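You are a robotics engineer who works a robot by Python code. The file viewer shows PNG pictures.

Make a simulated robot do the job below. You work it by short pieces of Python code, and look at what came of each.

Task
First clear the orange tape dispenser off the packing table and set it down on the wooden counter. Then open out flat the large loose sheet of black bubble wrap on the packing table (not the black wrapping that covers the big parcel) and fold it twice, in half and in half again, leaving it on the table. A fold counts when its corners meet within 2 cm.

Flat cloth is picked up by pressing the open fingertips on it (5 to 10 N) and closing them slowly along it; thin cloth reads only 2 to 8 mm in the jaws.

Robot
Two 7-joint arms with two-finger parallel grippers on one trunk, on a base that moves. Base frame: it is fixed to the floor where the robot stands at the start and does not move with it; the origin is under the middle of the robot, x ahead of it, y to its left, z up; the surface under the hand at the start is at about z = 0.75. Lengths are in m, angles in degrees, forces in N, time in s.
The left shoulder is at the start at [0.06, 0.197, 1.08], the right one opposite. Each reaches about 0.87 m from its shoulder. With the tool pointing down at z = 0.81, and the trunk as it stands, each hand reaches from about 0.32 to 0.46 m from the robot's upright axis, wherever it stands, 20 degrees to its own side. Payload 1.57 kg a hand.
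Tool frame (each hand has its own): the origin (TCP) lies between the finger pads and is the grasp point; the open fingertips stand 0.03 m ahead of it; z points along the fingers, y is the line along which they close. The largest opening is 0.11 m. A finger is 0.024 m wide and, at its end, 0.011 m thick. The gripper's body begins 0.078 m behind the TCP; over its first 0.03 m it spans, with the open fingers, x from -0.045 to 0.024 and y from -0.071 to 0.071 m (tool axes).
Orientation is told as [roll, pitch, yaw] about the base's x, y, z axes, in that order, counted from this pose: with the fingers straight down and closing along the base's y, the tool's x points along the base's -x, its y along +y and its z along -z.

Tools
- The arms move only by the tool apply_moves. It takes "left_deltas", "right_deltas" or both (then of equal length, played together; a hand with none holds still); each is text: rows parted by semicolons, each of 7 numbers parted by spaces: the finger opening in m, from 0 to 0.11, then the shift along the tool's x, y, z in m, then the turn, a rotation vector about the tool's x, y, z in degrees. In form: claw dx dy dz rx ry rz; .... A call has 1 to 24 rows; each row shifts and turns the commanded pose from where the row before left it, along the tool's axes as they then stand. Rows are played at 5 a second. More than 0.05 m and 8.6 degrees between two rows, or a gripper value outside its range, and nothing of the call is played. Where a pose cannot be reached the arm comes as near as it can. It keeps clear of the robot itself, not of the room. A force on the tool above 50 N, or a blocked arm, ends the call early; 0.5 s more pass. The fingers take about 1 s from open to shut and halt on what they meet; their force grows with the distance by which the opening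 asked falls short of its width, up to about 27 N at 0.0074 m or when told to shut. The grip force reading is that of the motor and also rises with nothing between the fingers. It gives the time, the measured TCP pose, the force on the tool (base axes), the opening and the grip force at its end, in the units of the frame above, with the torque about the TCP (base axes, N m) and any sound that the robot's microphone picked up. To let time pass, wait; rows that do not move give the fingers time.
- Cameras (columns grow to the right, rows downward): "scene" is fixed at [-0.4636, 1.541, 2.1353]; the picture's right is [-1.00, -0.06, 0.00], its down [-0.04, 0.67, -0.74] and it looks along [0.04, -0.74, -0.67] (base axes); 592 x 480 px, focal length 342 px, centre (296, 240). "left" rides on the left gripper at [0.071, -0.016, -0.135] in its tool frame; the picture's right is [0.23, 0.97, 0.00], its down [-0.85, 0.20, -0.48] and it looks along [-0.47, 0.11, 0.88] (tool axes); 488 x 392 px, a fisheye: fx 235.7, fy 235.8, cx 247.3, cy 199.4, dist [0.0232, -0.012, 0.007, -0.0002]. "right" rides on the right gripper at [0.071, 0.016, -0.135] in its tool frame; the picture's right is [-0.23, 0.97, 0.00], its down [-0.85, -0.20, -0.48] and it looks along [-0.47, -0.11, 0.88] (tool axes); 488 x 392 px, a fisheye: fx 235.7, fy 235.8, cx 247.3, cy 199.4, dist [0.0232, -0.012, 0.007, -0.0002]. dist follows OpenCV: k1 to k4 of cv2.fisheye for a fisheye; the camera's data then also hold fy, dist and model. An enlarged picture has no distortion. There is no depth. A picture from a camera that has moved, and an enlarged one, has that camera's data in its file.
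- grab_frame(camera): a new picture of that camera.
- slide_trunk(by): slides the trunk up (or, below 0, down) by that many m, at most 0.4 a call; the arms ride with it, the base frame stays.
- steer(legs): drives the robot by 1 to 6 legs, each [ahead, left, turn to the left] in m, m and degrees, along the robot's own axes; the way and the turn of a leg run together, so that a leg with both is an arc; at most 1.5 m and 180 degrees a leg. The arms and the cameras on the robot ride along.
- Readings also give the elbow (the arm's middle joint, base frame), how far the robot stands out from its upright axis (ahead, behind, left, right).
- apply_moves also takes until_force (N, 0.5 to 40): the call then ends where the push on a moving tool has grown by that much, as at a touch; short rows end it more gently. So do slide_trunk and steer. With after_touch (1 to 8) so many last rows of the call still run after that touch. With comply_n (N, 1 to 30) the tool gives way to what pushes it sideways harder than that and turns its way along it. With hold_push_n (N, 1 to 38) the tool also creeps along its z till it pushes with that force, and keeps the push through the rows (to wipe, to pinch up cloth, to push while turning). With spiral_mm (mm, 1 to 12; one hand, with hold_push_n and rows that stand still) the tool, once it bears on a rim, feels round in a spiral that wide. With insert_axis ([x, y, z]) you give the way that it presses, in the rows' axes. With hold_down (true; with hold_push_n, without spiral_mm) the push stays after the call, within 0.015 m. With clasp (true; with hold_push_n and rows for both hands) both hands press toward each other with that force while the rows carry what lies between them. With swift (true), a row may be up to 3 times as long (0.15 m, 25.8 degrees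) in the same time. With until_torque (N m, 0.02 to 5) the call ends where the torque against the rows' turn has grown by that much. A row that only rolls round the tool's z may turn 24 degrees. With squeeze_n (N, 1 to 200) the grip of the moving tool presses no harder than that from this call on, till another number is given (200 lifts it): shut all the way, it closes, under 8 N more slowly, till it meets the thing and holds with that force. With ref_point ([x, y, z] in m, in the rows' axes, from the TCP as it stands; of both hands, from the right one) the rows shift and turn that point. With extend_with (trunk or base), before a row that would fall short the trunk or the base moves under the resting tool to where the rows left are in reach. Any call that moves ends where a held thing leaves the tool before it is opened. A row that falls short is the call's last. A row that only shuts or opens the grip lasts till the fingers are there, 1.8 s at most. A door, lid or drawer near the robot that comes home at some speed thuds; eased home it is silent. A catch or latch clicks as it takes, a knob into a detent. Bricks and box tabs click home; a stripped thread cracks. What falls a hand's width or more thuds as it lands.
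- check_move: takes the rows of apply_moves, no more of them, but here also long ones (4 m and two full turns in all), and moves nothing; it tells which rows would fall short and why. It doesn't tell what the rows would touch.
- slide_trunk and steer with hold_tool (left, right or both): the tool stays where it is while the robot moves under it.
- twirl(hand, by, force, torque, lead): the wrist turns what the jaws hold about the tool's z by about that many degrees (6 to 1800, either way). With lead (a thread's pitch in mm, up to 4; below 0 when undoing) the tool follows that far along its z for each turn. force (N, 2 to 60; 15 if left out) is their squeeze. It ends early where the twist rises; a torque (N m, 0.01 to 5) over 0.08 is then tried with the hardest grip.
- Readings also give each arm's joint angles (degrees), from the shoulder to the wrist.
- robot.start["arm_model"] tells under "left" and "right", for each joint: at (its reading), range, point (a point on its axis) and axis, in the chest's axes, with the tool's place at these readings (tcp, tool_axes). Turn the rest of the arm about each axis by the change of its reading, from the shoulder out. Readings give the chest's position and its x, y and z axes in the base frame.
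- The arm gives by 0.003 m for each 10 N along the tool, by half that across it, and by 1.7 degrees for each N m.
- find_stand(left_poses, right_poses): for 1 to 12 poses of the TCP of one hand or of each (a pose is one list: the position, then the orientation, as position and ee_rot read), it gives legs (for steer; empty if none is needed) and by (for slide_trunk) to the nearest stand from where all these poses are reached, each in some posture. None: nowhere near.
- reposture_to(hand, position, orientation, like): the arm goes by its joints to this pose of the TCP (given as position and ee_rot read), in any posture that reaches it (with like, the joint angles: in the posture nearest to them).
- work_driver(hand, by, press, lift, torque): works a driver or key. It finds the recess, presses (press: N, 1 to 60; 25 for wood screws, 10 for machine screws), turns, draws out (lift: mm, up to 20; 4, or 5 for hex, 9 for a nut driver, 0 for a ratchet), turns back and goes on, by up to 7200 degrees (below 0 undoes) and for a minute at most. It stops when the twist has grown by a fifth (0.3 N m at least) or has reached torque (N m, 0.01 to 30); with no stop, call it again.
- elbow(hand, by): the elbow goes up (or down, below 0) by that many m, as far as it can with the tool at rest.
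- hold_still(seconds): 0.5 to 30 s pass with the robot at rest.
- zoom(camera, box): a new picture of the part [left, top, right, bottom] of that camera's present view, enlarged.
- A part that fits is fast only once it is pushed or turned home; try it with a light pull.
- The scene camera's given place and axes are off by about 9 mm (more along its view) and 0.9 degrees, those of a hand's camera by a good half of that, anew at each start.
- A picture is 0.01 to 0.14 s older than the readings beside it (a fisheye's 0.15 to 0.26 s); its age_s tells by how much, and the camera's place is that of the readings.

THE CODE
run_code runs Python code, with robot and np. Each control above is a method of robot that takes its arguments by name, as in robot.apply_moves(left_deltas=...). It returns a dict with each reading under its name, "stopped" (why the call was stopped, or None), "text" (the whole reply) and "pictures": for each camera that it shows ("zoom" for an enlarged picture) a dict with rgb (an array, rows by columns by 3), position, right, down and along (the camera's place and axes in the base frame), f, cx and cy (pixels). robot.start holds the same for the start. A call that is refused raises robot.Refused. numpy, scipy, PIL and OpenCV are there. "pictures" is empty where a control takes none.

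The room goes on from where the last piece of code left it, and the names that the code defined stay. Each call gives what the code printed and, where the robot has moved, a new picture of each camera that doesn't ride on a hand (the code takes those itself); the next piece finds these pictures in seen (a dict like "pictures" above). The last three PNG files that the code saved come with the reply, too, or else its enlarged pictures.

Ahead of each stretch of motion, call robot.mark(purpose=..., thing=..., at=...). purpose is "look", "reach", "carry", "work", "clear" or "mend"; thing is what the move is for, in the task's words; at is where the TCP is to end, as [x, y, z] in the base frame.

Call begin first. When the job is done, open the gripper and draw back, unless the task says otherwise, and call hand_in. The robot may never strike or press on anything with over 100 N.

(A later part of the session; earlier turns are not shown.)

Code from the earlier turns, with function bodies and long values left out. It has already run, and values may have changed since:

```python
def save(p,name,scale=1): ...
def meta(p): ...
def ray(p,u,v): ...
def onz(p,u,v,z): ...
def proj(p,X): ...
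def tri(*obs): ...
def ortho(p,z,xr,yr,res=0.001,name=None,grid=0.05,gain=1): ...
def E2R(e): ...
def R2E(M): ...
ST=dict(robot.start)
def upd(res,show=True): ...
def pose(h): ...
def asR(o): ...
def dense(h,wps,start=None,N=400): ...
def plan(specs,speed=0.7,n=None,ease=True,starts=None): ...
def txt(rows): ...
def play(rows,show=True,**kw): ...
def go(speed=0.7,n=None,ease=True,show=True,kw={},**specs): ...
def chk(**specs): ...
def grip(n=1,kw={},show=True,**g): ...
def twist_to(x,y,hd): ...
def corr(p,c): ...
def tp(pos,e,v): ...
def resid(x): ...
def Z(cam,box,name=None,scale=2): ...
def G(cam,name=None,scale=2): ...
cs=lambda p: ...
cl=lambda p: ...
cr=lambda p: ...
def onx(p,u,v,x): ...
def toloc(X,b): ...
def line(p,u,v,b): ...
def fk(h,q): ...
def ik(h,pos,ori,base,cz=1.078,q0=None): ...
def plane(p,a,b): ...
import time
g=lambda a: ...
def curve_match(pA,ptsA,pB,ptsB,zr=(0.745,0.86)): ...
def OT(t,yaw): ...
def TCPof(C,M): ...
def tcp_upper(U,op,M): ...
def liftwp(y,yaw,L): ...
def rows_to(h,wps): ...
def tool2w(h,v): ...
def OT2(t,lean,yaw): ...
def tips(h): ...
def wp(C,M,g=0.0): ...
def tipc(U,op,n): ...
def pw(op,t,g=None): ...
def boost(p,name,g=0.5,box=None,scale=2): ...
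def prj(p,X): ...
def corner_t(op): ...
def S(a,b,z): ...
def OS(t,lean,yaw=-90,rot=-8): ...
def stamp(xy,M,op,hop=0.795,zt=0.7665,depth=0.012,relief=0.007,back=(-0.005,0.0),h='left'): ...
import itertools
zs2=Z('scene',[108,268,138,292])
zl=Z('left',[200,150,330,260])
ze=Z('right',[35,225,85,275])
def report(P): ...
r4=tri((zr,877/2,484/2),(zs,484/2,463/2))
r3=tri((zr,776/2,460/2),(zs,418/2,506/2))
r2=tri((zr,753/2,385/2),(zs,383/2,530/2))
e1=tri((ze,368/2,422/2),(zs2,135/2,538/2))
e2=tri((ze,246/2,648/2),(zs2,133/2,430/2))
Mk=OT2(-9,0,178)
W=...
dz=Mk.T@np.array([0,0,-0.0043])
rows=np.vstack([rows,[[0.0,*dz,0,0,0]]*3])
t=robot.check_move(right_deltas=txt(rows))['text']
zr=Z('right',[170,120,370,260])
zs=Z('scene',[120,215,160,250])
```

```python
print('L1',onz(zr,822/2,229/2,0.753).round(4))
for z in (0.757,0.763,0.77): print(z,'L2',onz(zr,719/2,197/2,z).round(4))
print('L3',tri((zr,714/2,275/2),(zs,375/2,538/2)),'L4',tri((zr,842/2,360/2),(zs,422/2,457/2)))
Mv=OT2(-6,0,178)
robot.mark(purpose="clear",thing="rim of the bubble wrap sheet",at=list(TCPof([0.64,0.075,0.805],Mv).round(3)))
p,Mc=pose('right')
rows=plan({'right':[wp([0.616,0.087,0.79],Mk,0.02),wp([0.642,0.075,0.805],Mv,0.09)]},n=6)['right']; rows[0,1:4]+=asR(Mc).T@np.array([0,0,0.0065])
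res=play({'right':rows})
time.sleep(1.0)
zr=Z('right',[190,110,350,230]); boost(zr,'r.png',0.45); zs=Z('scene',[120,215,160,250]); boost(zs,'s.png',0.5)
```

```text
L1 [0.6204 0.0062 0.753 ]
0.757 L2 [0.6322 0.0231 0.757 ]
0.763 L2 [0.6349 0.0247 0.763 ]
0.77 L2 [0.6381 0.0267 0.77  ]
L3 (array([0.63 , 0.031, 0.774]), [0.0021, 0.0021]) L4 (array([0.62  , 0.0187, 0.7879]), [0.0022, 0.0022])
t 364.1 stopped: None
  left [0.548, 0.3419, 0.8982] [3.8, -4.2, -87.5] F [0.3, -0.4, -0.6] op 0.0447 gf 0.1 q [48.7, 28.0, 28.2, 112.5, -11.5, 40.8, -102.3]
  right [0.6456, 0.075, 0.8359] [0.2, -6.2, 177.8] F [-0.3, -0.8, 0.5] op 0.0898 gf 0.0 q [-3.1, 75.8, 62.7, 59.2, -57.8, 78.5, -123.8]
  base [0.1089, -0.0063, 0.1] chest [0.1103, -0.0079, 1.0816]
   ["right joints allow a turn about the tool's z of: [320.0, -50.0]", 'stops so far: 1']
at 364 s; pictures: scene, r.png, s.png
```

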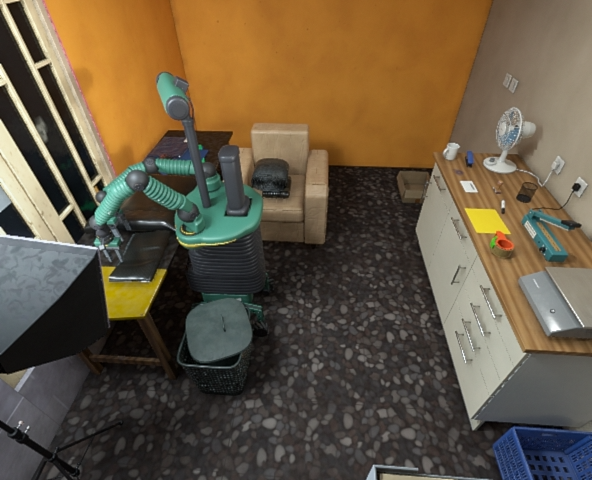

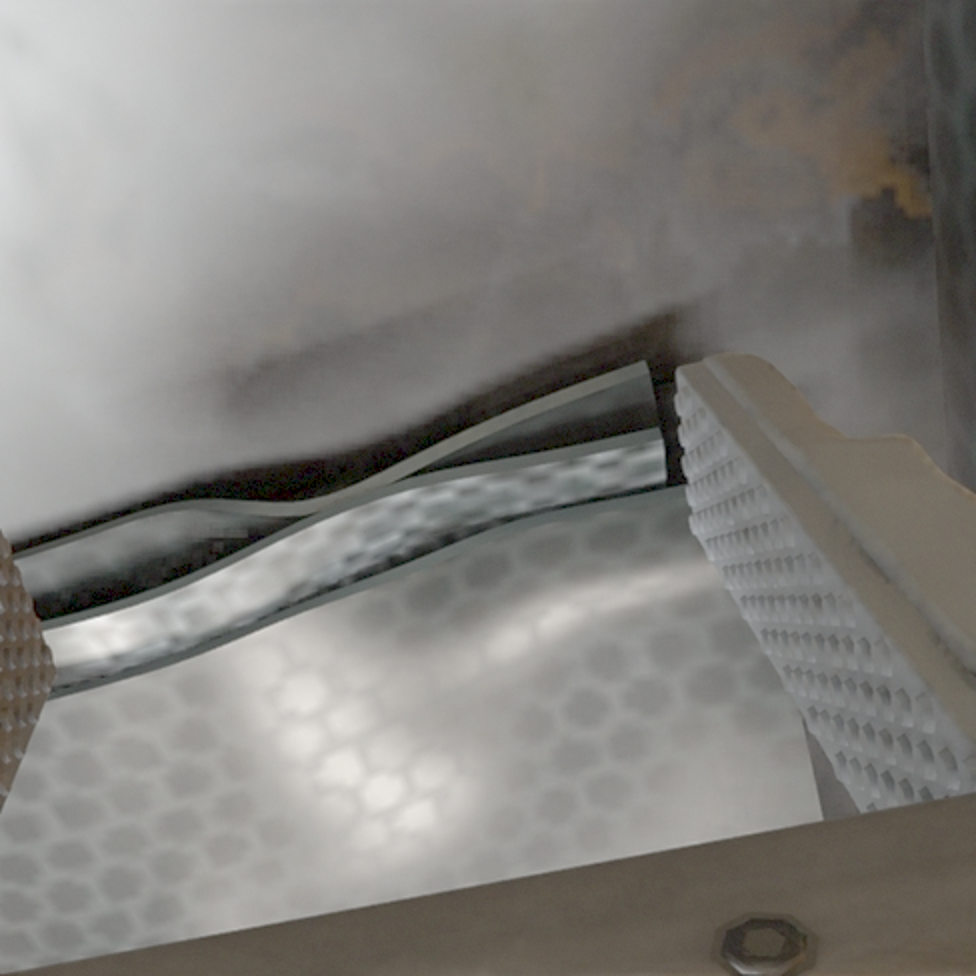

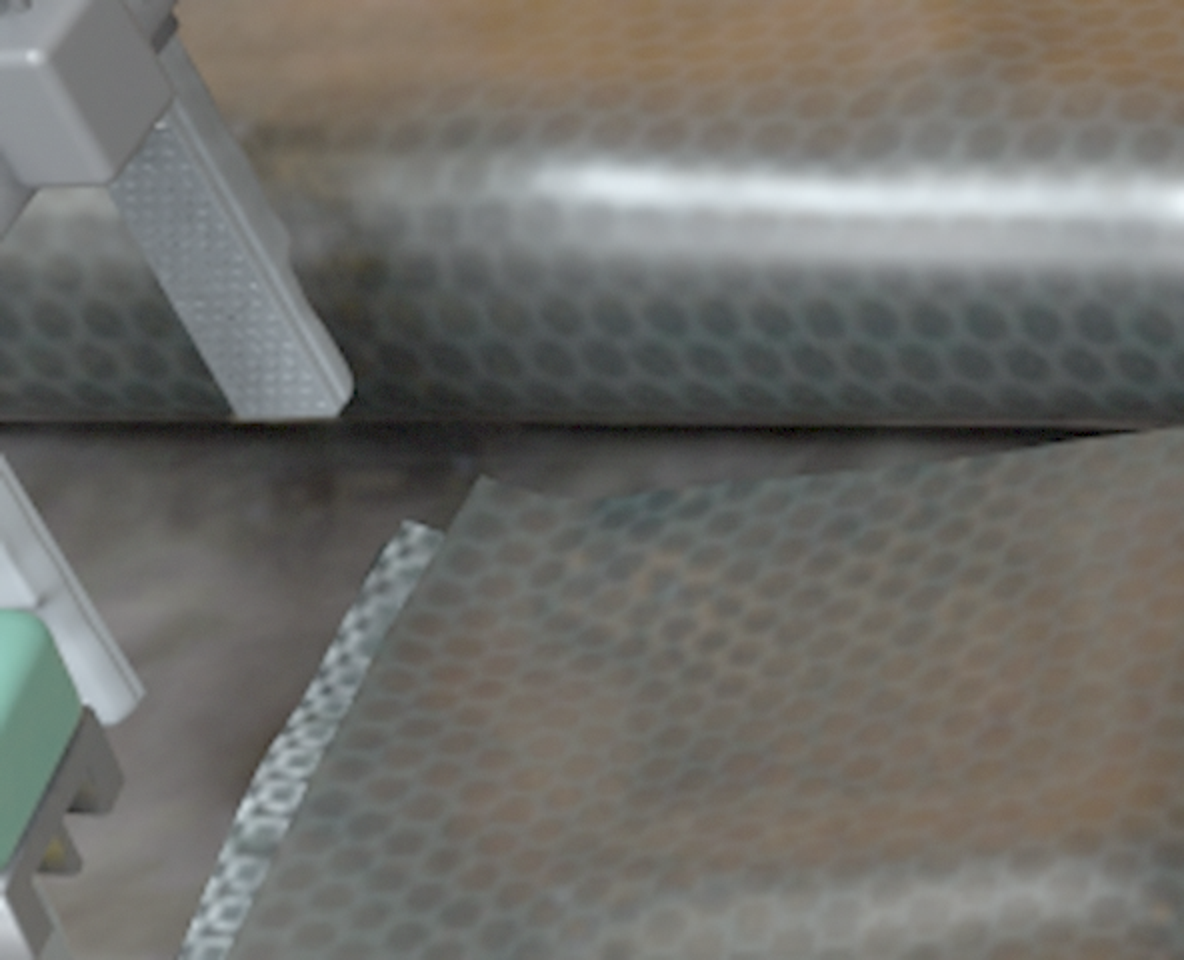

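```python
Mpin=OT2(0,6,90); Ma=OT2(-6,0,-180)
specs={'right':[wp([0.57,0.04,0.85],OT2(-4,3,140),0.07),wp([0.455,0.04,0.83],OT2(0,6,98),0.06),wp([0.44,0.047,0.768],Mpin,0.06)],
       'left':[wp([0.61,0.25,0.87],OT2(0,-3,-122),0.06),wp([0.655,0.10,0.85],OT2(-4,0,-165),0.07),wp([0.668,0.025,0.805],Ma,0.07)]}
rows=plan(specs,speed=0.8)
print(len(rows['left']),robot.check_move(left_deltas=txt(rows['left']),right_deltas=txt(rows['right']))['text'])
s2={'right':specs['right']+[specs['right'][-1]]*3,'left':specs['left']+[wp([0.650,0.014,0.761],Ma,0.022),wp([0.612,0.014,0.753],OT2(0,5,-180),0.022),wp([0.612,0.022,0.762],OT2(0,-38,-180),0.0)]}
s2['right']=specs['right']+[wp([0.44,0.047,0.768-0.002*k],Mpin,0.06) for k in (1,2,3)]
chk(**s2)
```

```text
17 every row is in reach
every row is in reach
at 364 s; pictures: scene
```

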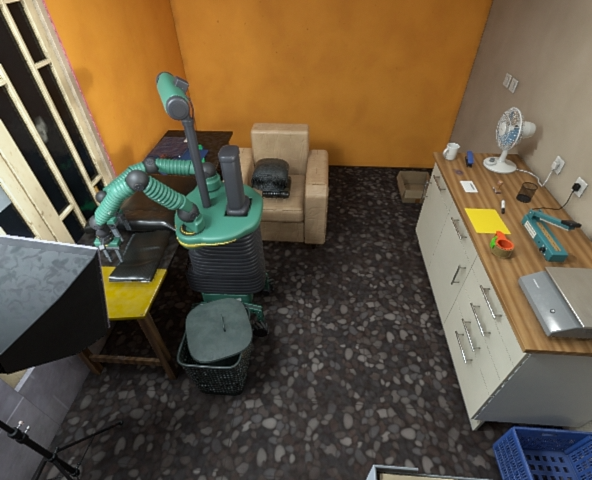

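```python
import time, inspect
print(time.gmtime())
print(specs)
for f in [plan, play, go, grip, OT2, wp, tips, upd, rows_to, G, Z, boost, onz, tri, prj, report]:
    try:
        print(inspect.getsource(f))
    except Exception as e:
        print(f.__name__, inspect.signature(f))
p=Z('scene',[90,205,200,315],'s1')
p2=Z('scene',[120,215,160,250],'s2')
```

```text
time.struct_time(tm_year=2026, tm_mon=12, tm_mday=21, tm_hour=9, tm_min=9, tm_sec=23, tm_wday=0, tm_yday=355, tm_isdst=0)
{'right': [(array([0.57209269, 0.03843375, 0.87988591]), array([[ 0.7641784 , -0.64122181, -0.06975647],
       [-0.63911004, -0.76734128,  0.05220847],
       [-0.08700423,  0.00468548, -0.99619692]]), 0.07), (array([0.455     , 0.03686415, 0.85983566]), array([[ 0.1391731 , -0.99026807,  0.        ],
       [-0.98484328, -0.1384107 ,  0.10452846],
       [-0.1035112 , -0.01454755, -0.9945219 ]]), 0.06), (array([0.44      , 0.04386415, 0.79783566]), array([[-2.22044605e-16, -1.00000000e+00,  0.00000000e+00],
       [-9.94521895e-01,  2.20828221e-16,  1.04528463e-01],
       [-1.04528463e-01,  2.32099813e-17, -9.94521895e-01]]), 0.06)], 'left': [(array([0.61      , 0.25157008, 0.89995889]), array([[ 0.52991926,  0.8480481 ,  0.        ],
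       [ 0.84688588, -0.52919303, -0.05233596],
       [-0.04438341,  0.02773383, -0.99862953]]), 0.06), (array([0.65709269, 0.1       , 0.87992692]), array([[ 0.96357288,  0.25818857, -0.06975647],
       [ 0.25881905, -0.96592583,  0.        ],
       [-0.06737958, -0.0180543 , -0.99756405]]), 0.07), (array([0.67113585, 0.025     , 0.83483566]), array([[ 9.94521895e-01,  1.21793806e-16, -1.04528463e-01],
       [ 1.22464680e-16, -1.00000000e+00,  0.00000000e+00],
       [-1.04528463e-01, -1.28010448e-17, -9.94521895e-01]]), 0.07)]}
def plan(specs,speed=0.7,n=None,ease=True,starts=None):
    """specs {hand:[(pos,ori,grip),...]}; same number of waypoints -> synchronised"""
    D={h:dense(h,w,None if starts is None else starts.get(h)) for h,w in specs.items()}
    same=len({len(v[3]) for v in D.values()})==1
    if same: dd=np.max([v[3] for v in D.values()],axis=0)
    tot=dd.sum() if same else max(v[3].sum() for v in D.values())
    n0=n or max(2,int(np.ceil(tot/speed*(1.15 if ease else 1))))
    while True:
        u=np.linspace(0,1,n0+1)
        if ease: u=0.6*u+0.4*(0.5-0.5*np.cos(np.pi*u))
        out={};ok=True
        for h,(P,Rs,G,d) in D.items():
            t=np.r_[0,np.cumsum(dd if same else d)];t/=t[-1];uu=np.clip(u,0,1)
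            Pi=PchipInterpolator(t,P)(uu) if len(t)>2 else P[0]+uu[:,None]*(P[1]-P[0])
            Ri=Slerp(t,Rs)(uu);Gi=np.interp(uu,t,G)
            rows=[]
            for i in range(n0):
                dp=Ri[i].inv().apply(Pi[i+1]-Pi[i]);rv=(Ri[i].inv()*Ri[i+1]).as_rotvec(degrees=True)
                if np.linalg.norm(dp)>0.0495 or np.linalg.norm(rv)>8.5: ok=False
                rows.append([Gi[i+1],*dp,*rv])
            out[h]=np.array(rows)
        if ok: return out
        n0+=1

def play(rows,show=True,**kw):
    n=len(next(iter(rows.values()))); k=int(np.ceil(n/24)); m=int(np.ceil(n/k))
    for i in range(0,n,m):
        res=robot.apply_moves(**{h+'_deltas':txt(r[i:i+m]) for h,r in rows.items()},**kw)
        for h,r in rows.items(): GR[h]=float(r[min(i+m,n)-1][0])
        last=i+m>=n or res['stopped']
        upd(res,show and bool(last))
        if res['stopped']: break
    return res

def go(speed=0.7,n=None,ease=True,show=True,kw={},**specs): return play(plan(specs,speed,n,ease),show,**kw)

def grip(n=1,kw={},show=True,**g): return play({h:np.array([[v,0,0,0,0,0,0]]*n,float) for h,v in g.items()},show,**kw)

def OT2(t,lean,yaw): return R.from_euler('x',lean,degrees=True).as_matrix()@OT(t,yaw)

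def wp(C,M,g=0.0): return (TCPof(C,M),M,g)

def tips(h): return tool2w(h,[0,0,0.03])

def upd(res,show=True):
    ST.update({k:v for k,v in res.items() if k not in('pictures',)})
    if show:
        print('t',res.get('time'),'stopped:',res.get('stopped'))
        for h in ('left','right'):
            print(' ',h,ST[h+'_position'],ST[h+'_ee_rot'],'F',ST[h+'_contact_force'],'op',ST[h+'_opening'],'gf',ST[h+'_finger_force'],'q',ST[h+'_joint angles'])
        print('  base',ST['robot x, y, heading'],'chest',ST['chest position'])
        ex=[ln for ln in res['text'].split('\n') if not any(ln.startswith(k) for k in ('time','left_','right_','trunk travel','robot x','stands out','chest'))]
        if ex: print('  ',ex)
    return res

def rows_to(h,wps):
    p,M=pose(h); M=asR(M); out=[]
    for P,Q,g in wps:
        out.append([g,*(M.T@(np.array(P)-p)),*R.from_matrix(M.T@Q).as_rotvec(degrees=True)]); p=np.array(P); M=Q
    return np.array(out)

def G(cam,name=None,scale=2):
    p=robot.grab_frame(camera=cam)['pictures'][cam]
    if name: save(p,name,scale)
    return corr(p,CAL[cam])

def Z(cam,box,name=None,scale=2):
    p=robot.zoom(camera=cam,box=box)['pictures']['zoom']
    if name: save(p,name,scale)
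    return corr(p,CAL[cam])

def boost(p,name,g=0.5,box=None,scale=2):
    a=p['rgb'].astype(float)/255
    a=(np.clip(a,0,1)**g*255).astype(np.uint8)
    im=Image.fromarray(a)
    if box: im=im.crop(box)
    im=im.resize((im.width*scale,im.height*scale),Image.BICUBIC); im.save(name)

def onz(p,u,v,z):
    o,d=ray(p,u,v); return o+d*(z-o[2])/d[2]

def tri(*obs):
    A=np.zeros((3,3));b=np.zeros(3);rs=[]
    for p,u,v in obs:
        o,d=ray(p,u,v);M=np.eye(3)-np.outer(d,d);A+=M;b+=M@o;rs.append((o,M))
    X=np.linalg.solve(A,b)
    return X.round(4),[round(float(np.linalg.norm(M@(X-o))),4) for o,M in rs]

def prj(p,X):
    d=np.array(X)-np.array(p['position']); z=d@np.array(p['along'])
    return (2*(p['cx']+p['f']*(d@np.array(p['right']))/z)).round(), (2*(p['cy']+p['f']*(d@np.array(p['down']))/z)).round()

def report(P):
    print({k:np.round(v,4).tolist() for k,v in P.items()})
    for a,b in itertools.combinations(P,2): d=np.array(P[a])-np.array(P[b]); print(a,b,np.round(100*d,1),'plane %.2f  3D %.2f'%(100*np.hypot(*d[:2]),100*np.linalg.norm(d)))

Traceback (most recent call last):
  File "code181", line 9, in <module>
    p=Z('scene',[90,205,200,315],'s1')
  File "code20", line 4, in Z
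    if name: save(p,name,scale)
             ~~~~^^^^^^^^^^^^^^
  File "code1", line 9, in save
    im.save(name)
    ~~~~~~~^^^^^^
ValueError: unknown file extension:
at 364 s; pictures: 676_zoom.png
```

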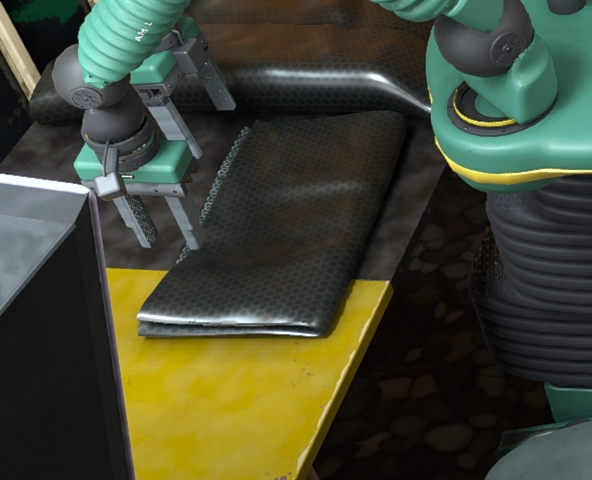

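```python
p2=Z('scene',[120,215,160,250],'s2.png'); boost(p2,'s2.png',0.6)
pr=G('right','r0.png'); boost(pr,'r0.png',0.6)
print(pose('right'),pose('left'))
```

```text
(array([0.6456, 0.075 , 0.8359]), array([[ 9.93418192e-01, -3.80108650e-02, -1.08053092e-01],
       [-3.81632774e-02, -9.99271300e-01,  6.57754877e-04],
       [-1.07999356e-01,  3.47023447e-03, -9.94144907e-01]])) (array([0.548 , 0.3419, 0.8982]), array([[-0.04350225,  0.99664006,  0.0693984 ],
       [ 0.99636525,  0.04837265, -0.0701168 ],
       [-0.0732382 ,  0.06609592, -0.99512185]]))
at 364 s; pictures: s2.png, r0.png
```

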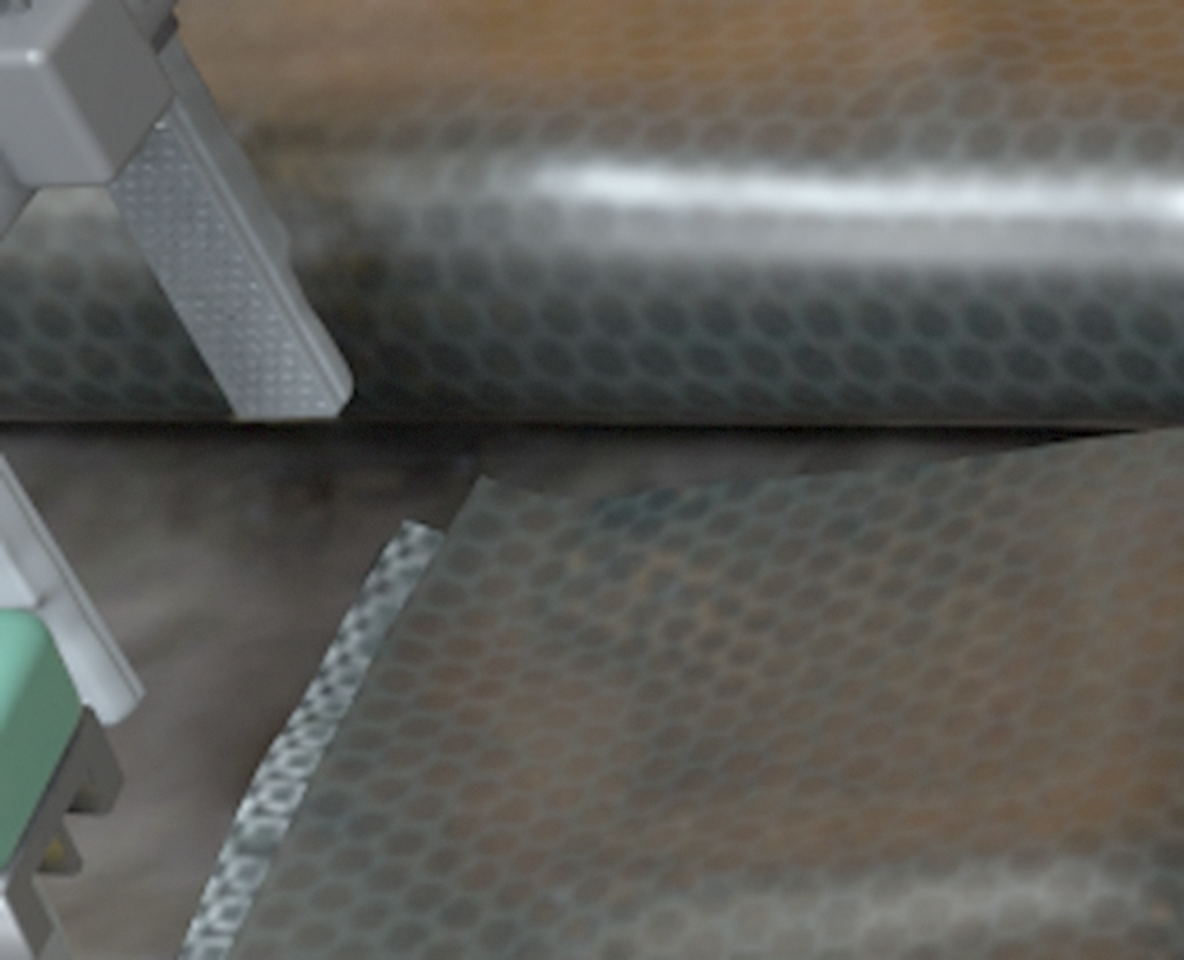

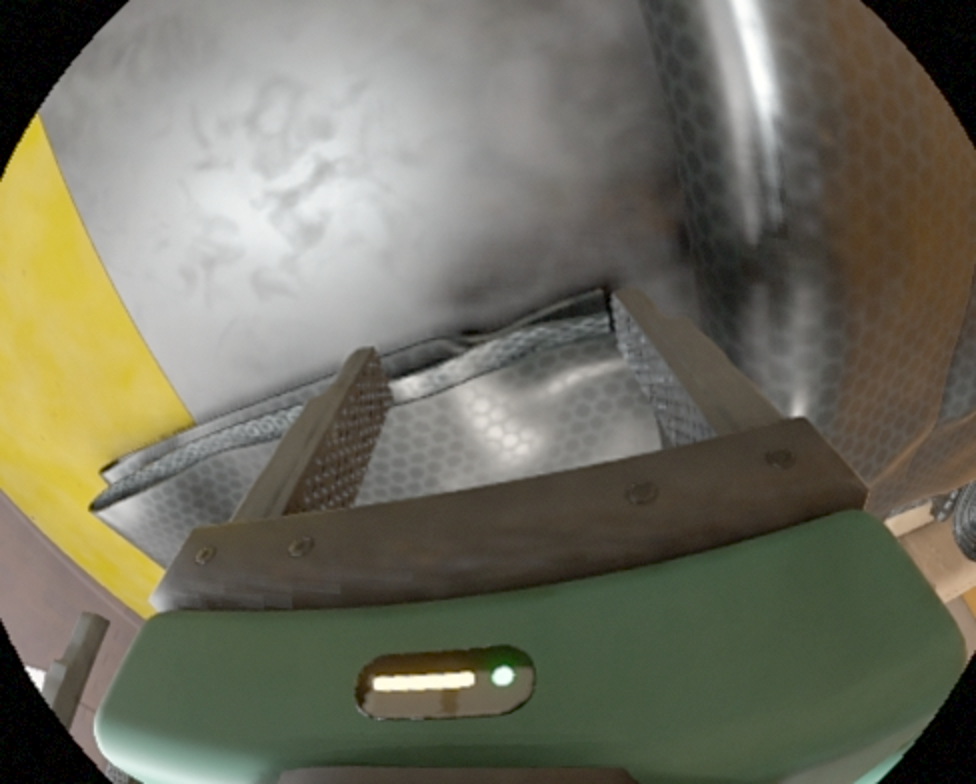

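```python
rows=plan(specs,speed=0.8)
print({h:len(r) for h,r in rows.items()})
print(robot.check_move(**{h+'_deltas':txt(r) for h,r in rows.items()})['text'])
robot.mark(purpose='reach',thing='free corners of the folded bubble wrap sheet',at=[0.671,0.025,0.835])
res=play(rows)
print(tips('right').round(4),tips('left').round(4))
time.sleep(0.6)
pl=G('left','l0.png'); boost(pl,'l0.png',0.6)
pz=Z('left',[150,110,340,260],'l1.png'); boost(pz,'l1.png',0.6)
ps=Z('scene',[90,195,200,305],'s1.png')
```

```text
{'right': 17, 'left': 17}
every row is in reach
t 369.1 stopped: None
  left [0.6697, 0.0247, 0.8354] [0.0, -5.8, 179.8] F [-1.0, 0.7, -0.5] op 0.07 gf 0.1 q [4.5, 62.4, 40.7, 69.8, -37.0, 66.4, -142.5]
  right [0.4401, 0.0423, 0.7971] [0.1, -5.8, 90.2] F [0.1, -0.6, 1.3] op 0.0597 gf 0.1 q [-1.3, 45.4, 44.3, 123.9, -59.2, 29.6, -0.7]
  base [0.1089, -0.0063, 0.1] chest [0.1107, -0.0084, 1.0804]
   ["left joints allow a turn about the tool's z of: [40.0, -300.0]", "right joints allow a turn about the tool's z of: [140.0, -180.0]", 'stops so far: 1']
[0.44   0.0453 0.7673] [0.6667 0.0247 0.8056]
at 369 s; pictures: scene, l0.png, l1.png, s1.png
```

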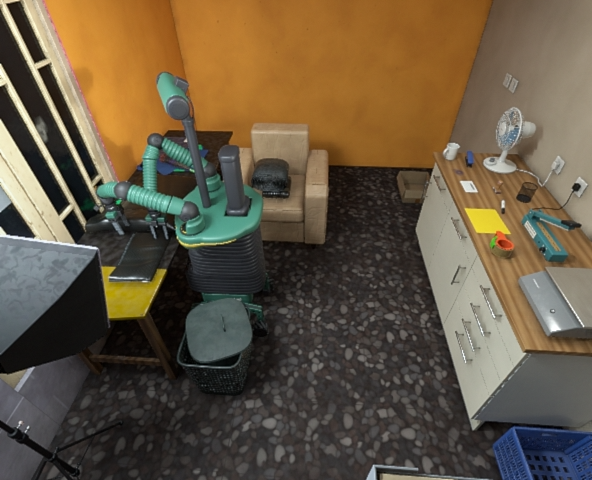

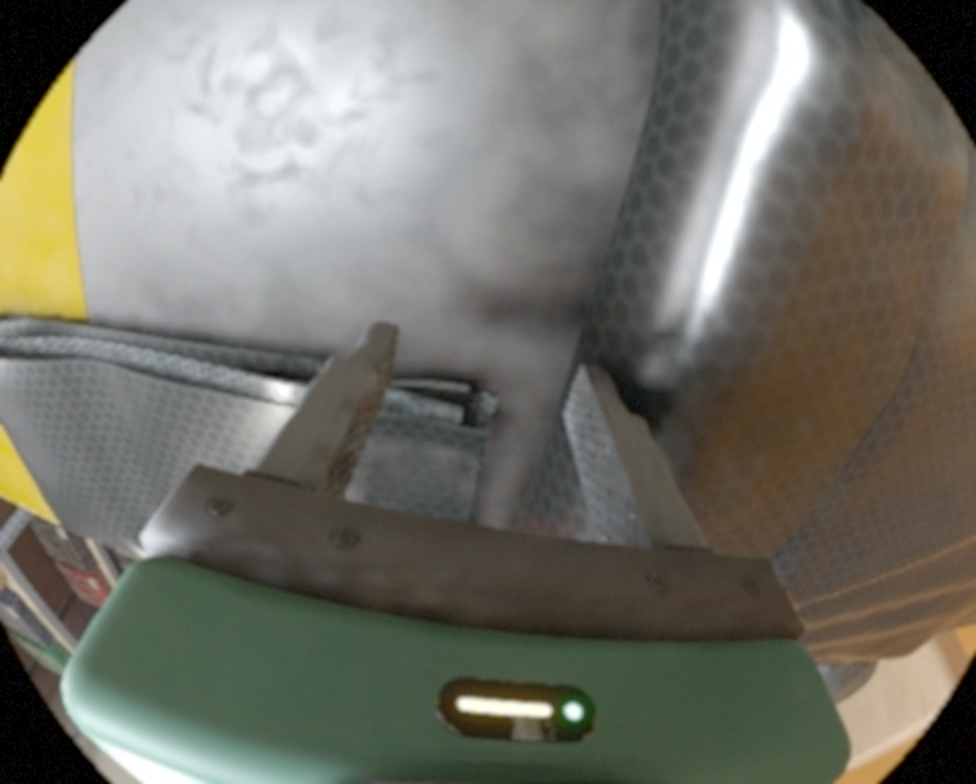

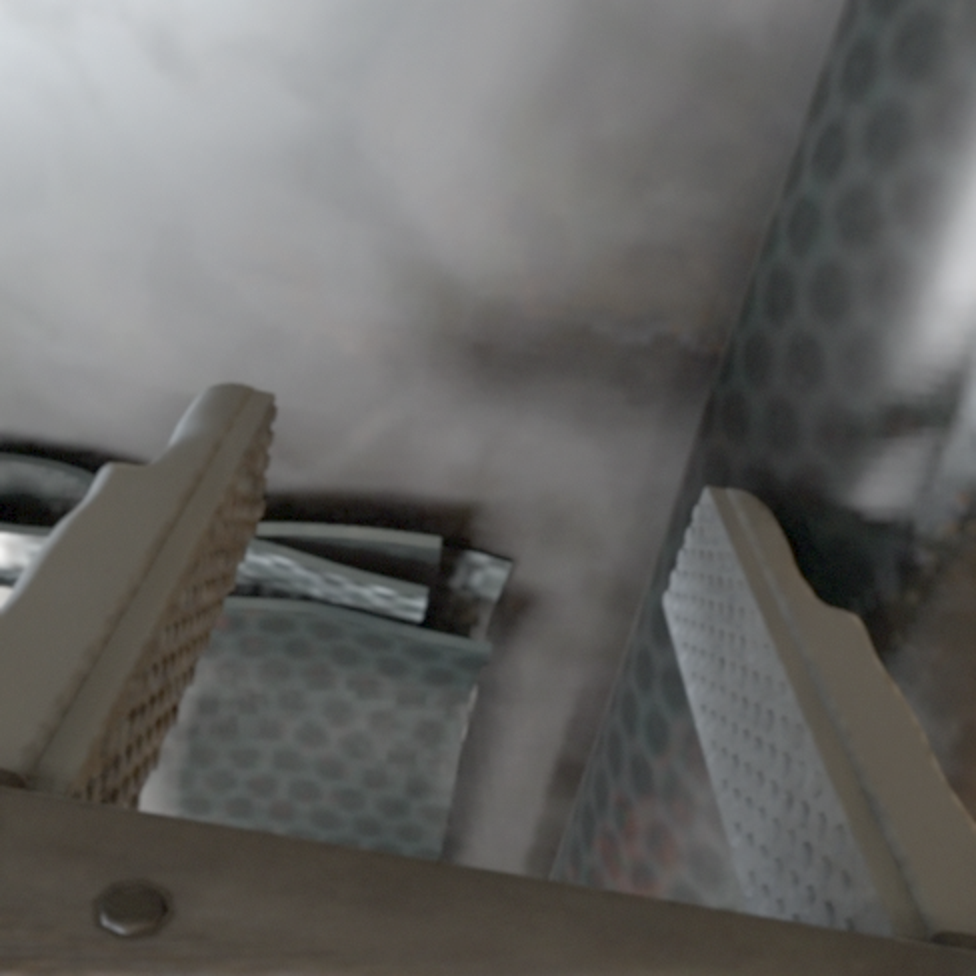

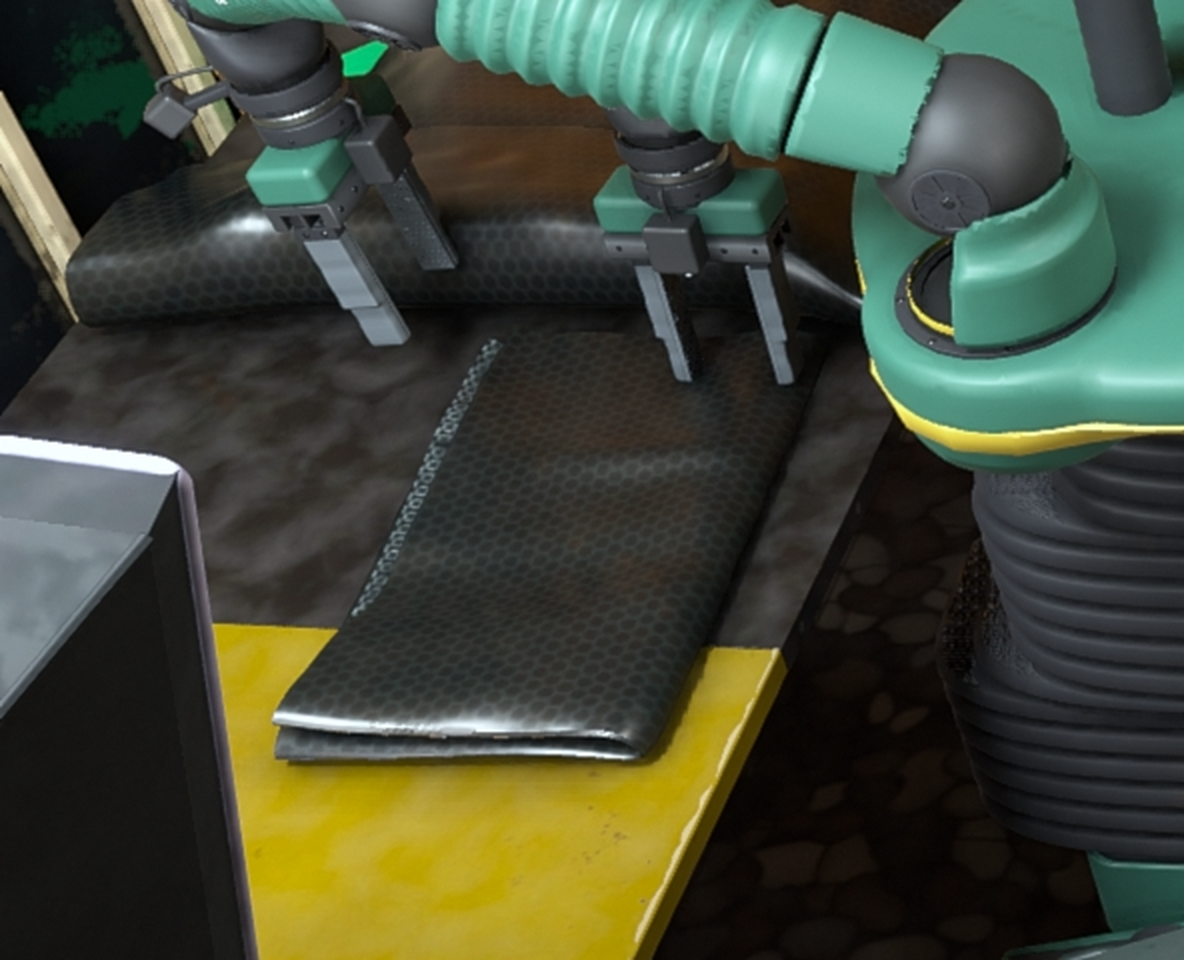

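```python
pzL=Z('left',[220,175,270,225],'l1.png'); boost(pzL,'l1.png',0.55)
psS=Z('scene',[125,215,155,240],'s2.png'); boost(psS,'s2.png',0.6)
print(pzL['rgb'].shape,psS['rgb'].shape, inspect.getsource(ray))
print('L1 by pz',onz(pz,513/2,561/2,0.753))
for nm,X in {'fin inner +y tip':tool2w('left',[0.012,-0.035,0.03]),'fin outer tip':tool2w('left',[0.012,0.035,0.03]),'outer tip -x':tool2w('left',[-0.012,0.035,0.03])}.items(): print(nm,np.round(X,4),prj(pz,X))
print('parcel foot',onz(pz,700/2,440/2,0.749),onz(pz,620/2,660/2,0.749),onz(pz,560/2,860/2,0.749))
pr=G('right','r0.png'); boost(pr,'r0.png',0.6)
```

```text
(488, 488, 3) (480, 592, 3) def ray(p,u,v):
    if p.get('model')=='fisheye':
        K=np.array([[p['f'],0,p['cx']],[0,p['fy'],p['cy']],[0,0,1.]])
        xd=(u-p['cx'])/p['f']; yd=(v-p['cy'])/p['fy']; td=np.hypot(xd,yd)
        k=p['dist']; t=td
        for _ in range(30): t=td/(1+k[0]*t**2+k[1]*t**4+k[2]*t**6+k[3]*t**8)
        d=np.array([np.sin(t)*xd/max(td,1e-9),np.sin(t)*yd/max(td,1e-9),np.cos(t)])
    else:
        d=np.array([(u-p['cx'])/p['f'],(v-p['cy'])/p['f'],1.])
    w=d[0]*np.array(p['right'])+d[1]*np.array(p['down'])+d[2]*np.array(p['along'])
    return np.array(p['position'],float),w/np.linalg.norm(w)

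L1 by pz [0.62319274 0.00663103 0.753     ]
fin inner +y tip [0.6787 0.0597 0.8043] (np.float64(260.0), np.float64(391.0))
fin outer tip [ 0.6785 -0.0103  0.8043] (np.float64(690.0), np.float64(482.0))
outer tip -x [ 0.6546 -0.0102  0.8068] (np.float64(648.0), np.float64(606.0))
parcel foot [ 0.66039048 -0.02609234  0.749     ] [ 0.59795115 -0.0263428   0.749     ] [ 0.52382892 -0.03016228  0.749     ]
at 369 s; pictures: l1.png, s2.png, r0.png
```

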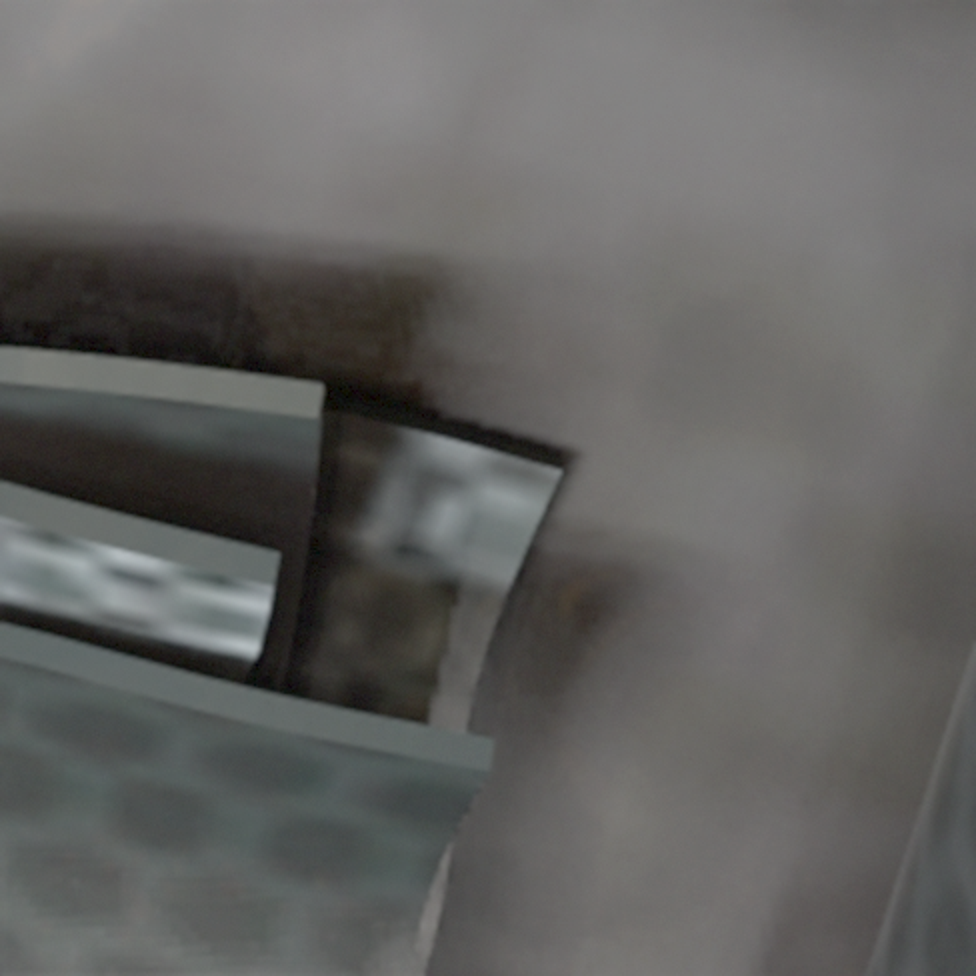

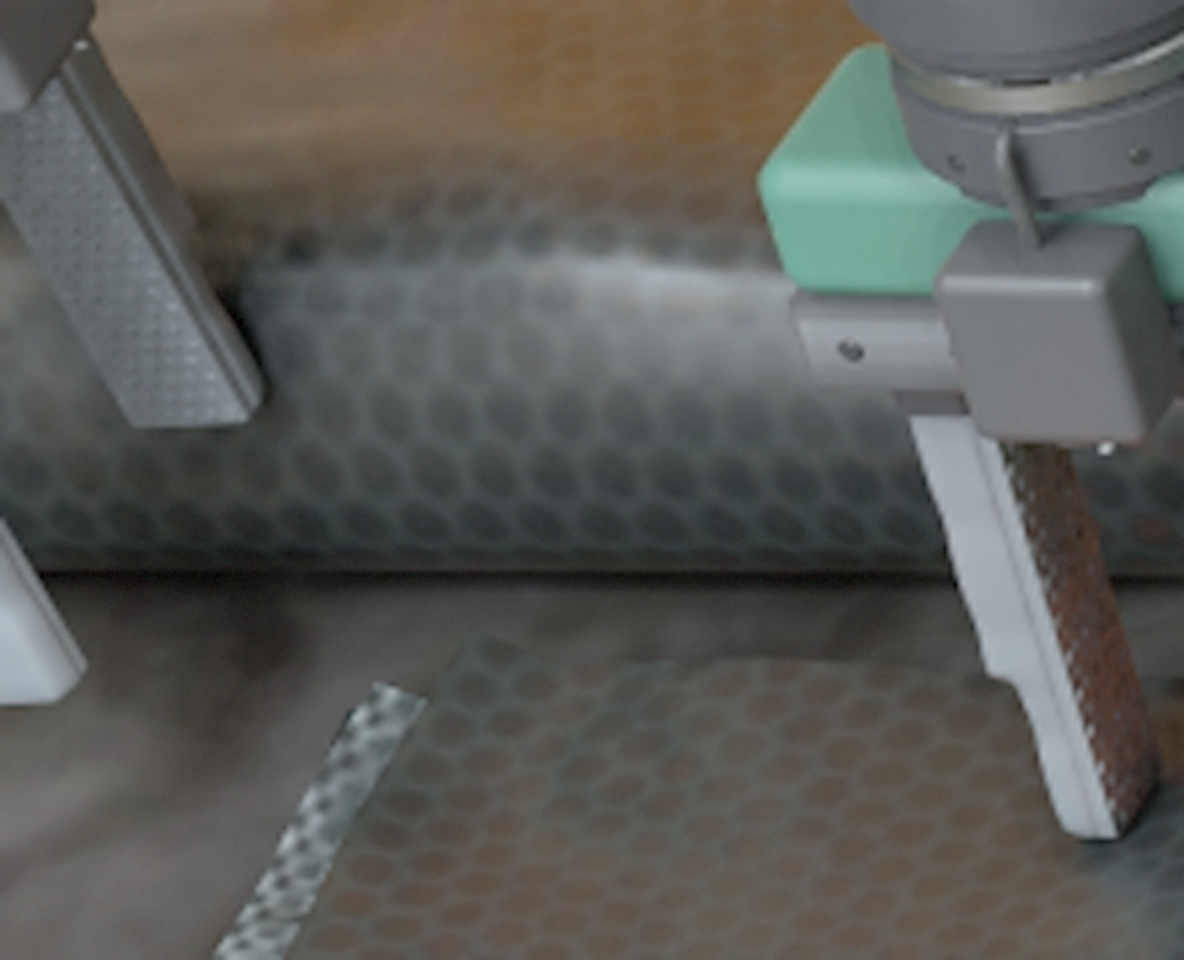

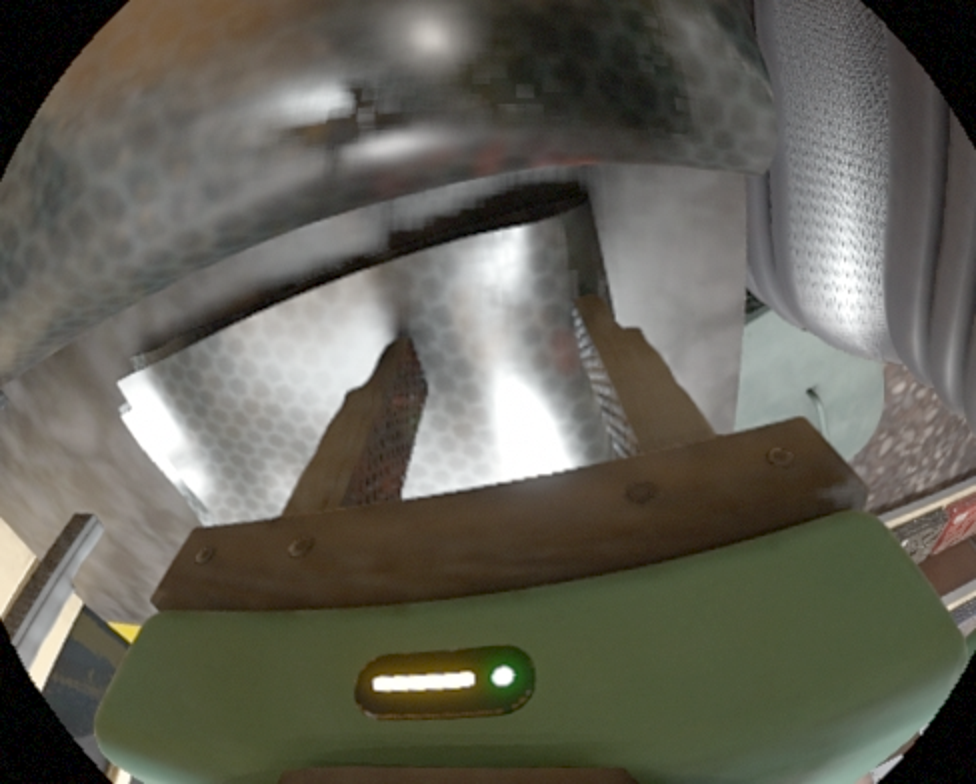

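```python
pzR=Z('right',[45,165,95,215],'r1.png'); boost(pzR,'r1.png',0.6)
for nm,uv in {'L1':(563,468),'L2':(323,400),'L3':(279,568),'L4':(492,755)}.items():
    print(nm,[onz(pzL,uv[0]/2,uv[1]/2,z).round(4).tolist() for z in (0.753,0.765,0.77,0.777)])
```

```text
L1 [[0.6227, 0.0067, 0.753], [0.6306, 0.0084, 0.765], [0.6338, 0.0092, 0.77], [0.6384, 0.0102, 0.777]]
L2 [[0.6244, 0.0237, 0.753], [0.6321, 0.0245, 0.765], [0.6354, 0.0248, 0.77], [0.6399, 0.0253, 0.777]]
L3 [[0.6099, 0.0241, 0.753], [0.6186, 0.0248, 0.765], [0.6222, 0.0252, 0.77], [0.6272, 0.0256, 0.777]]
L4 [[0.5971, 0.006, 0.753], [0.6065, 0.0078, 0.765], [0.6104, 0.0086, 0.77], [0.6159, 0.0096, 0.777]]
at 369 s; pictures: r1.png
```

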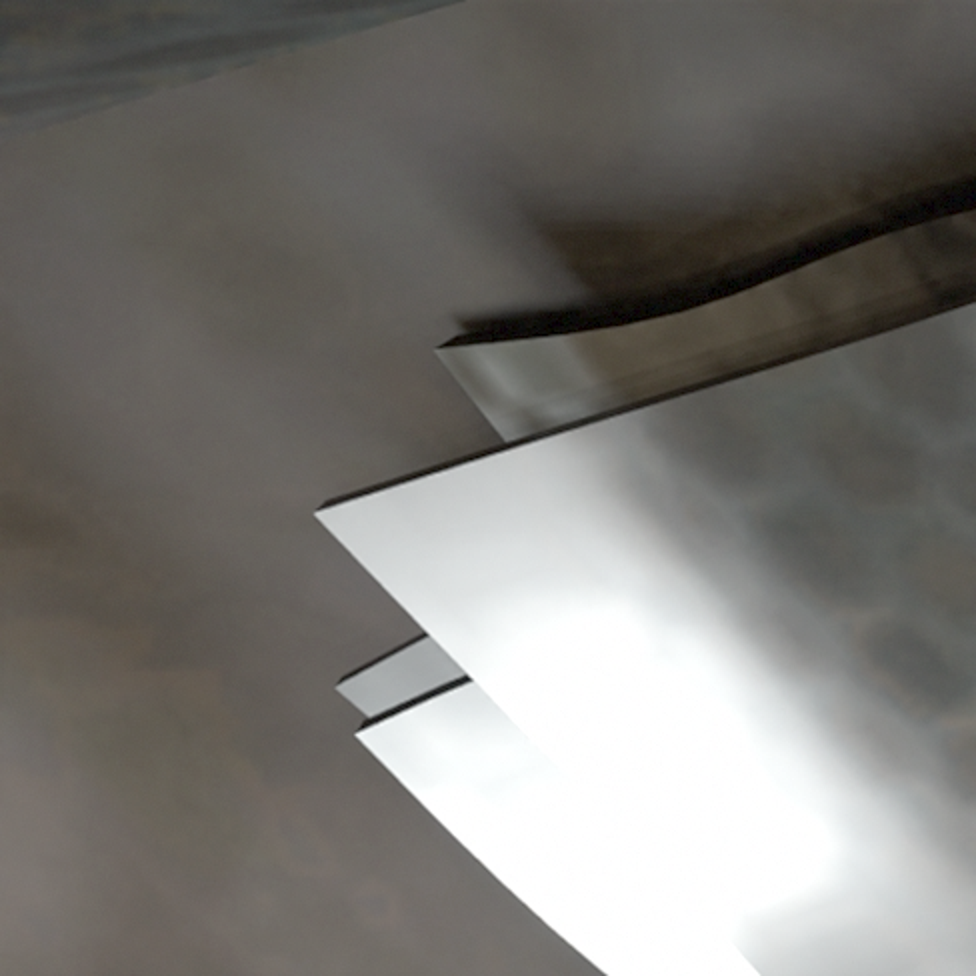

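```python
obsL={'L1':(563,468),'L2':(321,418),'L3':(278,583),'L4':(490,772)}
obsR={'L1':(437,348),'L2':(335,687),'L3':(356,734),'L4':(315,513)}
P={}
for k in obsL:
    X,e=tri((pzL,obsL[k][0]/2,obsL[k][1]/2),(pzR,obsR[k][0]/2,obsR[k][1]/2)); P[k]=X; print(k,X,e)
report(P)
print('scene L3',tri((pzL,278/2,583/2),(psS,378/2,682/2)),'L4',tri((pzL,490/2,772/2),(psS,474/2,632/2)))
```

```text
L1 [0.6213 0.0083 0.7516] [0.0018, 0.0018]
L2 [0.6321 0.0265 0.7679] [0.002, 0.002]
L3 [0.6241 0.0273 0.7752] [0.0021, 0.0021]
L4 [0.6124 0.0109 0.7749] [0.0018, 0.0018]
{'L1': [0.6213, 0.0083, 0.7516], 'L2': [0.6321, 0.0265, 0.7679], 'L3': [0.6241, 0.0273, 0.7752], 'L4': [0.6124, 0.0109, 0.7749]}
L1 L2 [-1.1 -1.8 -1.6] plane 2.12  3D 2.67
L1 L3 [-0.3 -1.9 -2.4] plane 1.92  3D 3.04
L1 L4 [ 0.9 -0.3 -2.3] plane 0.93  3D 2.51
L2 L3 [ 0.8 -0.1 -0.7] plane 0.80  3D 1.09
L2 L4 [ 2.   1.6 -0.7] plane 2.51  3D 2.61
L3 L4 [1.2 1.6 0. ] plane 2.01  3D 2.01
scene L3 (array([0.625 , 0.0259, 0.7748]), [0.0008, 0.0008]) L4 (array([0.613 , 0.0098, 0.7742]), [0.0009, 0.0009])
at 369 s; pictures: none, as the robot has not moved
```

```python
P0=dict(P)
Mc0=OT2(0,4,-180)
y1=0.009
sp={'left':[wp([0.660,0.019,0.785],OT2(-2,2,-180),0.03),wp([0.652,y1+0.0065,0.7615],Mc0,0.021)]}
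rl=plan(sp,speed=0.3)['left']
Mr=asR(pose('right')[1])
n=len(rl); rr=np.zeros((n,7)); rr[:,0]=0.06; rr[:3,1:4]=Mr.T@np.array([0,0,-0.0085/3])
print(n,robot.check_move(left_deltas=txt(rl),right_deltas=txt(rr))['text'])
robot.mark(purpose='reach',thing='bottom corner of the folded bubble wrap sheet',at=TCPof([0.652,y1+0.0065,0.7615],Mc0).round(3).tolist())
res=play({'left':rl,'right':rr})
print(tips('right').round(4),tips('left').round(4))
time.sleep(0.6)
pz=Z('left',[190,130,310,250],'l1.png'); boost(pz,'l1.png',0.55)
pzR=Z('right',[30,150,110,230],'r1.png'); boost(pzR,'r1.png',0.6)
ps=Z('scene',[115,205,165,250],'s1.png'); boost(ps,'s1.png',0.7)
```

```text
4 every row is in reach
t 371.2 stopped: None
  left [0.652, 0.0139, 0.7923] [-3.9, 0.1, -179.9] F [-0.7, -0.8, -0.5] op 0.0207 gf 0.0 q [0.3, 61.2, 35.2, 79.9, -43.6, 54.3, -131.8]
  right [0.4414, 0.0438, 0.7919] [-0.7, -5.6, 90.2] F [-0.3, -2.0, 11.8] op 0.0594 gf 0.1 q [-3.0, 45.6, 42.6, 123.9, -60.7, 28.6, 1.2]
  base [0.1089, -0.0063, 0.1] chest [0.1086, -0.0096, 1.0818]
   ["left joints allow a turn about the tool's z of: [50.0, -220.0]", "right joints allow a turn about the tool's z of: [140.0, -180.0]", 'stops so far: 1']
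[0.4418 0.0467 0.762 ] [0.652  0.0159 0.7624]
at 371 s; pictures: scene, l1.png, r1.png, s1.png
```

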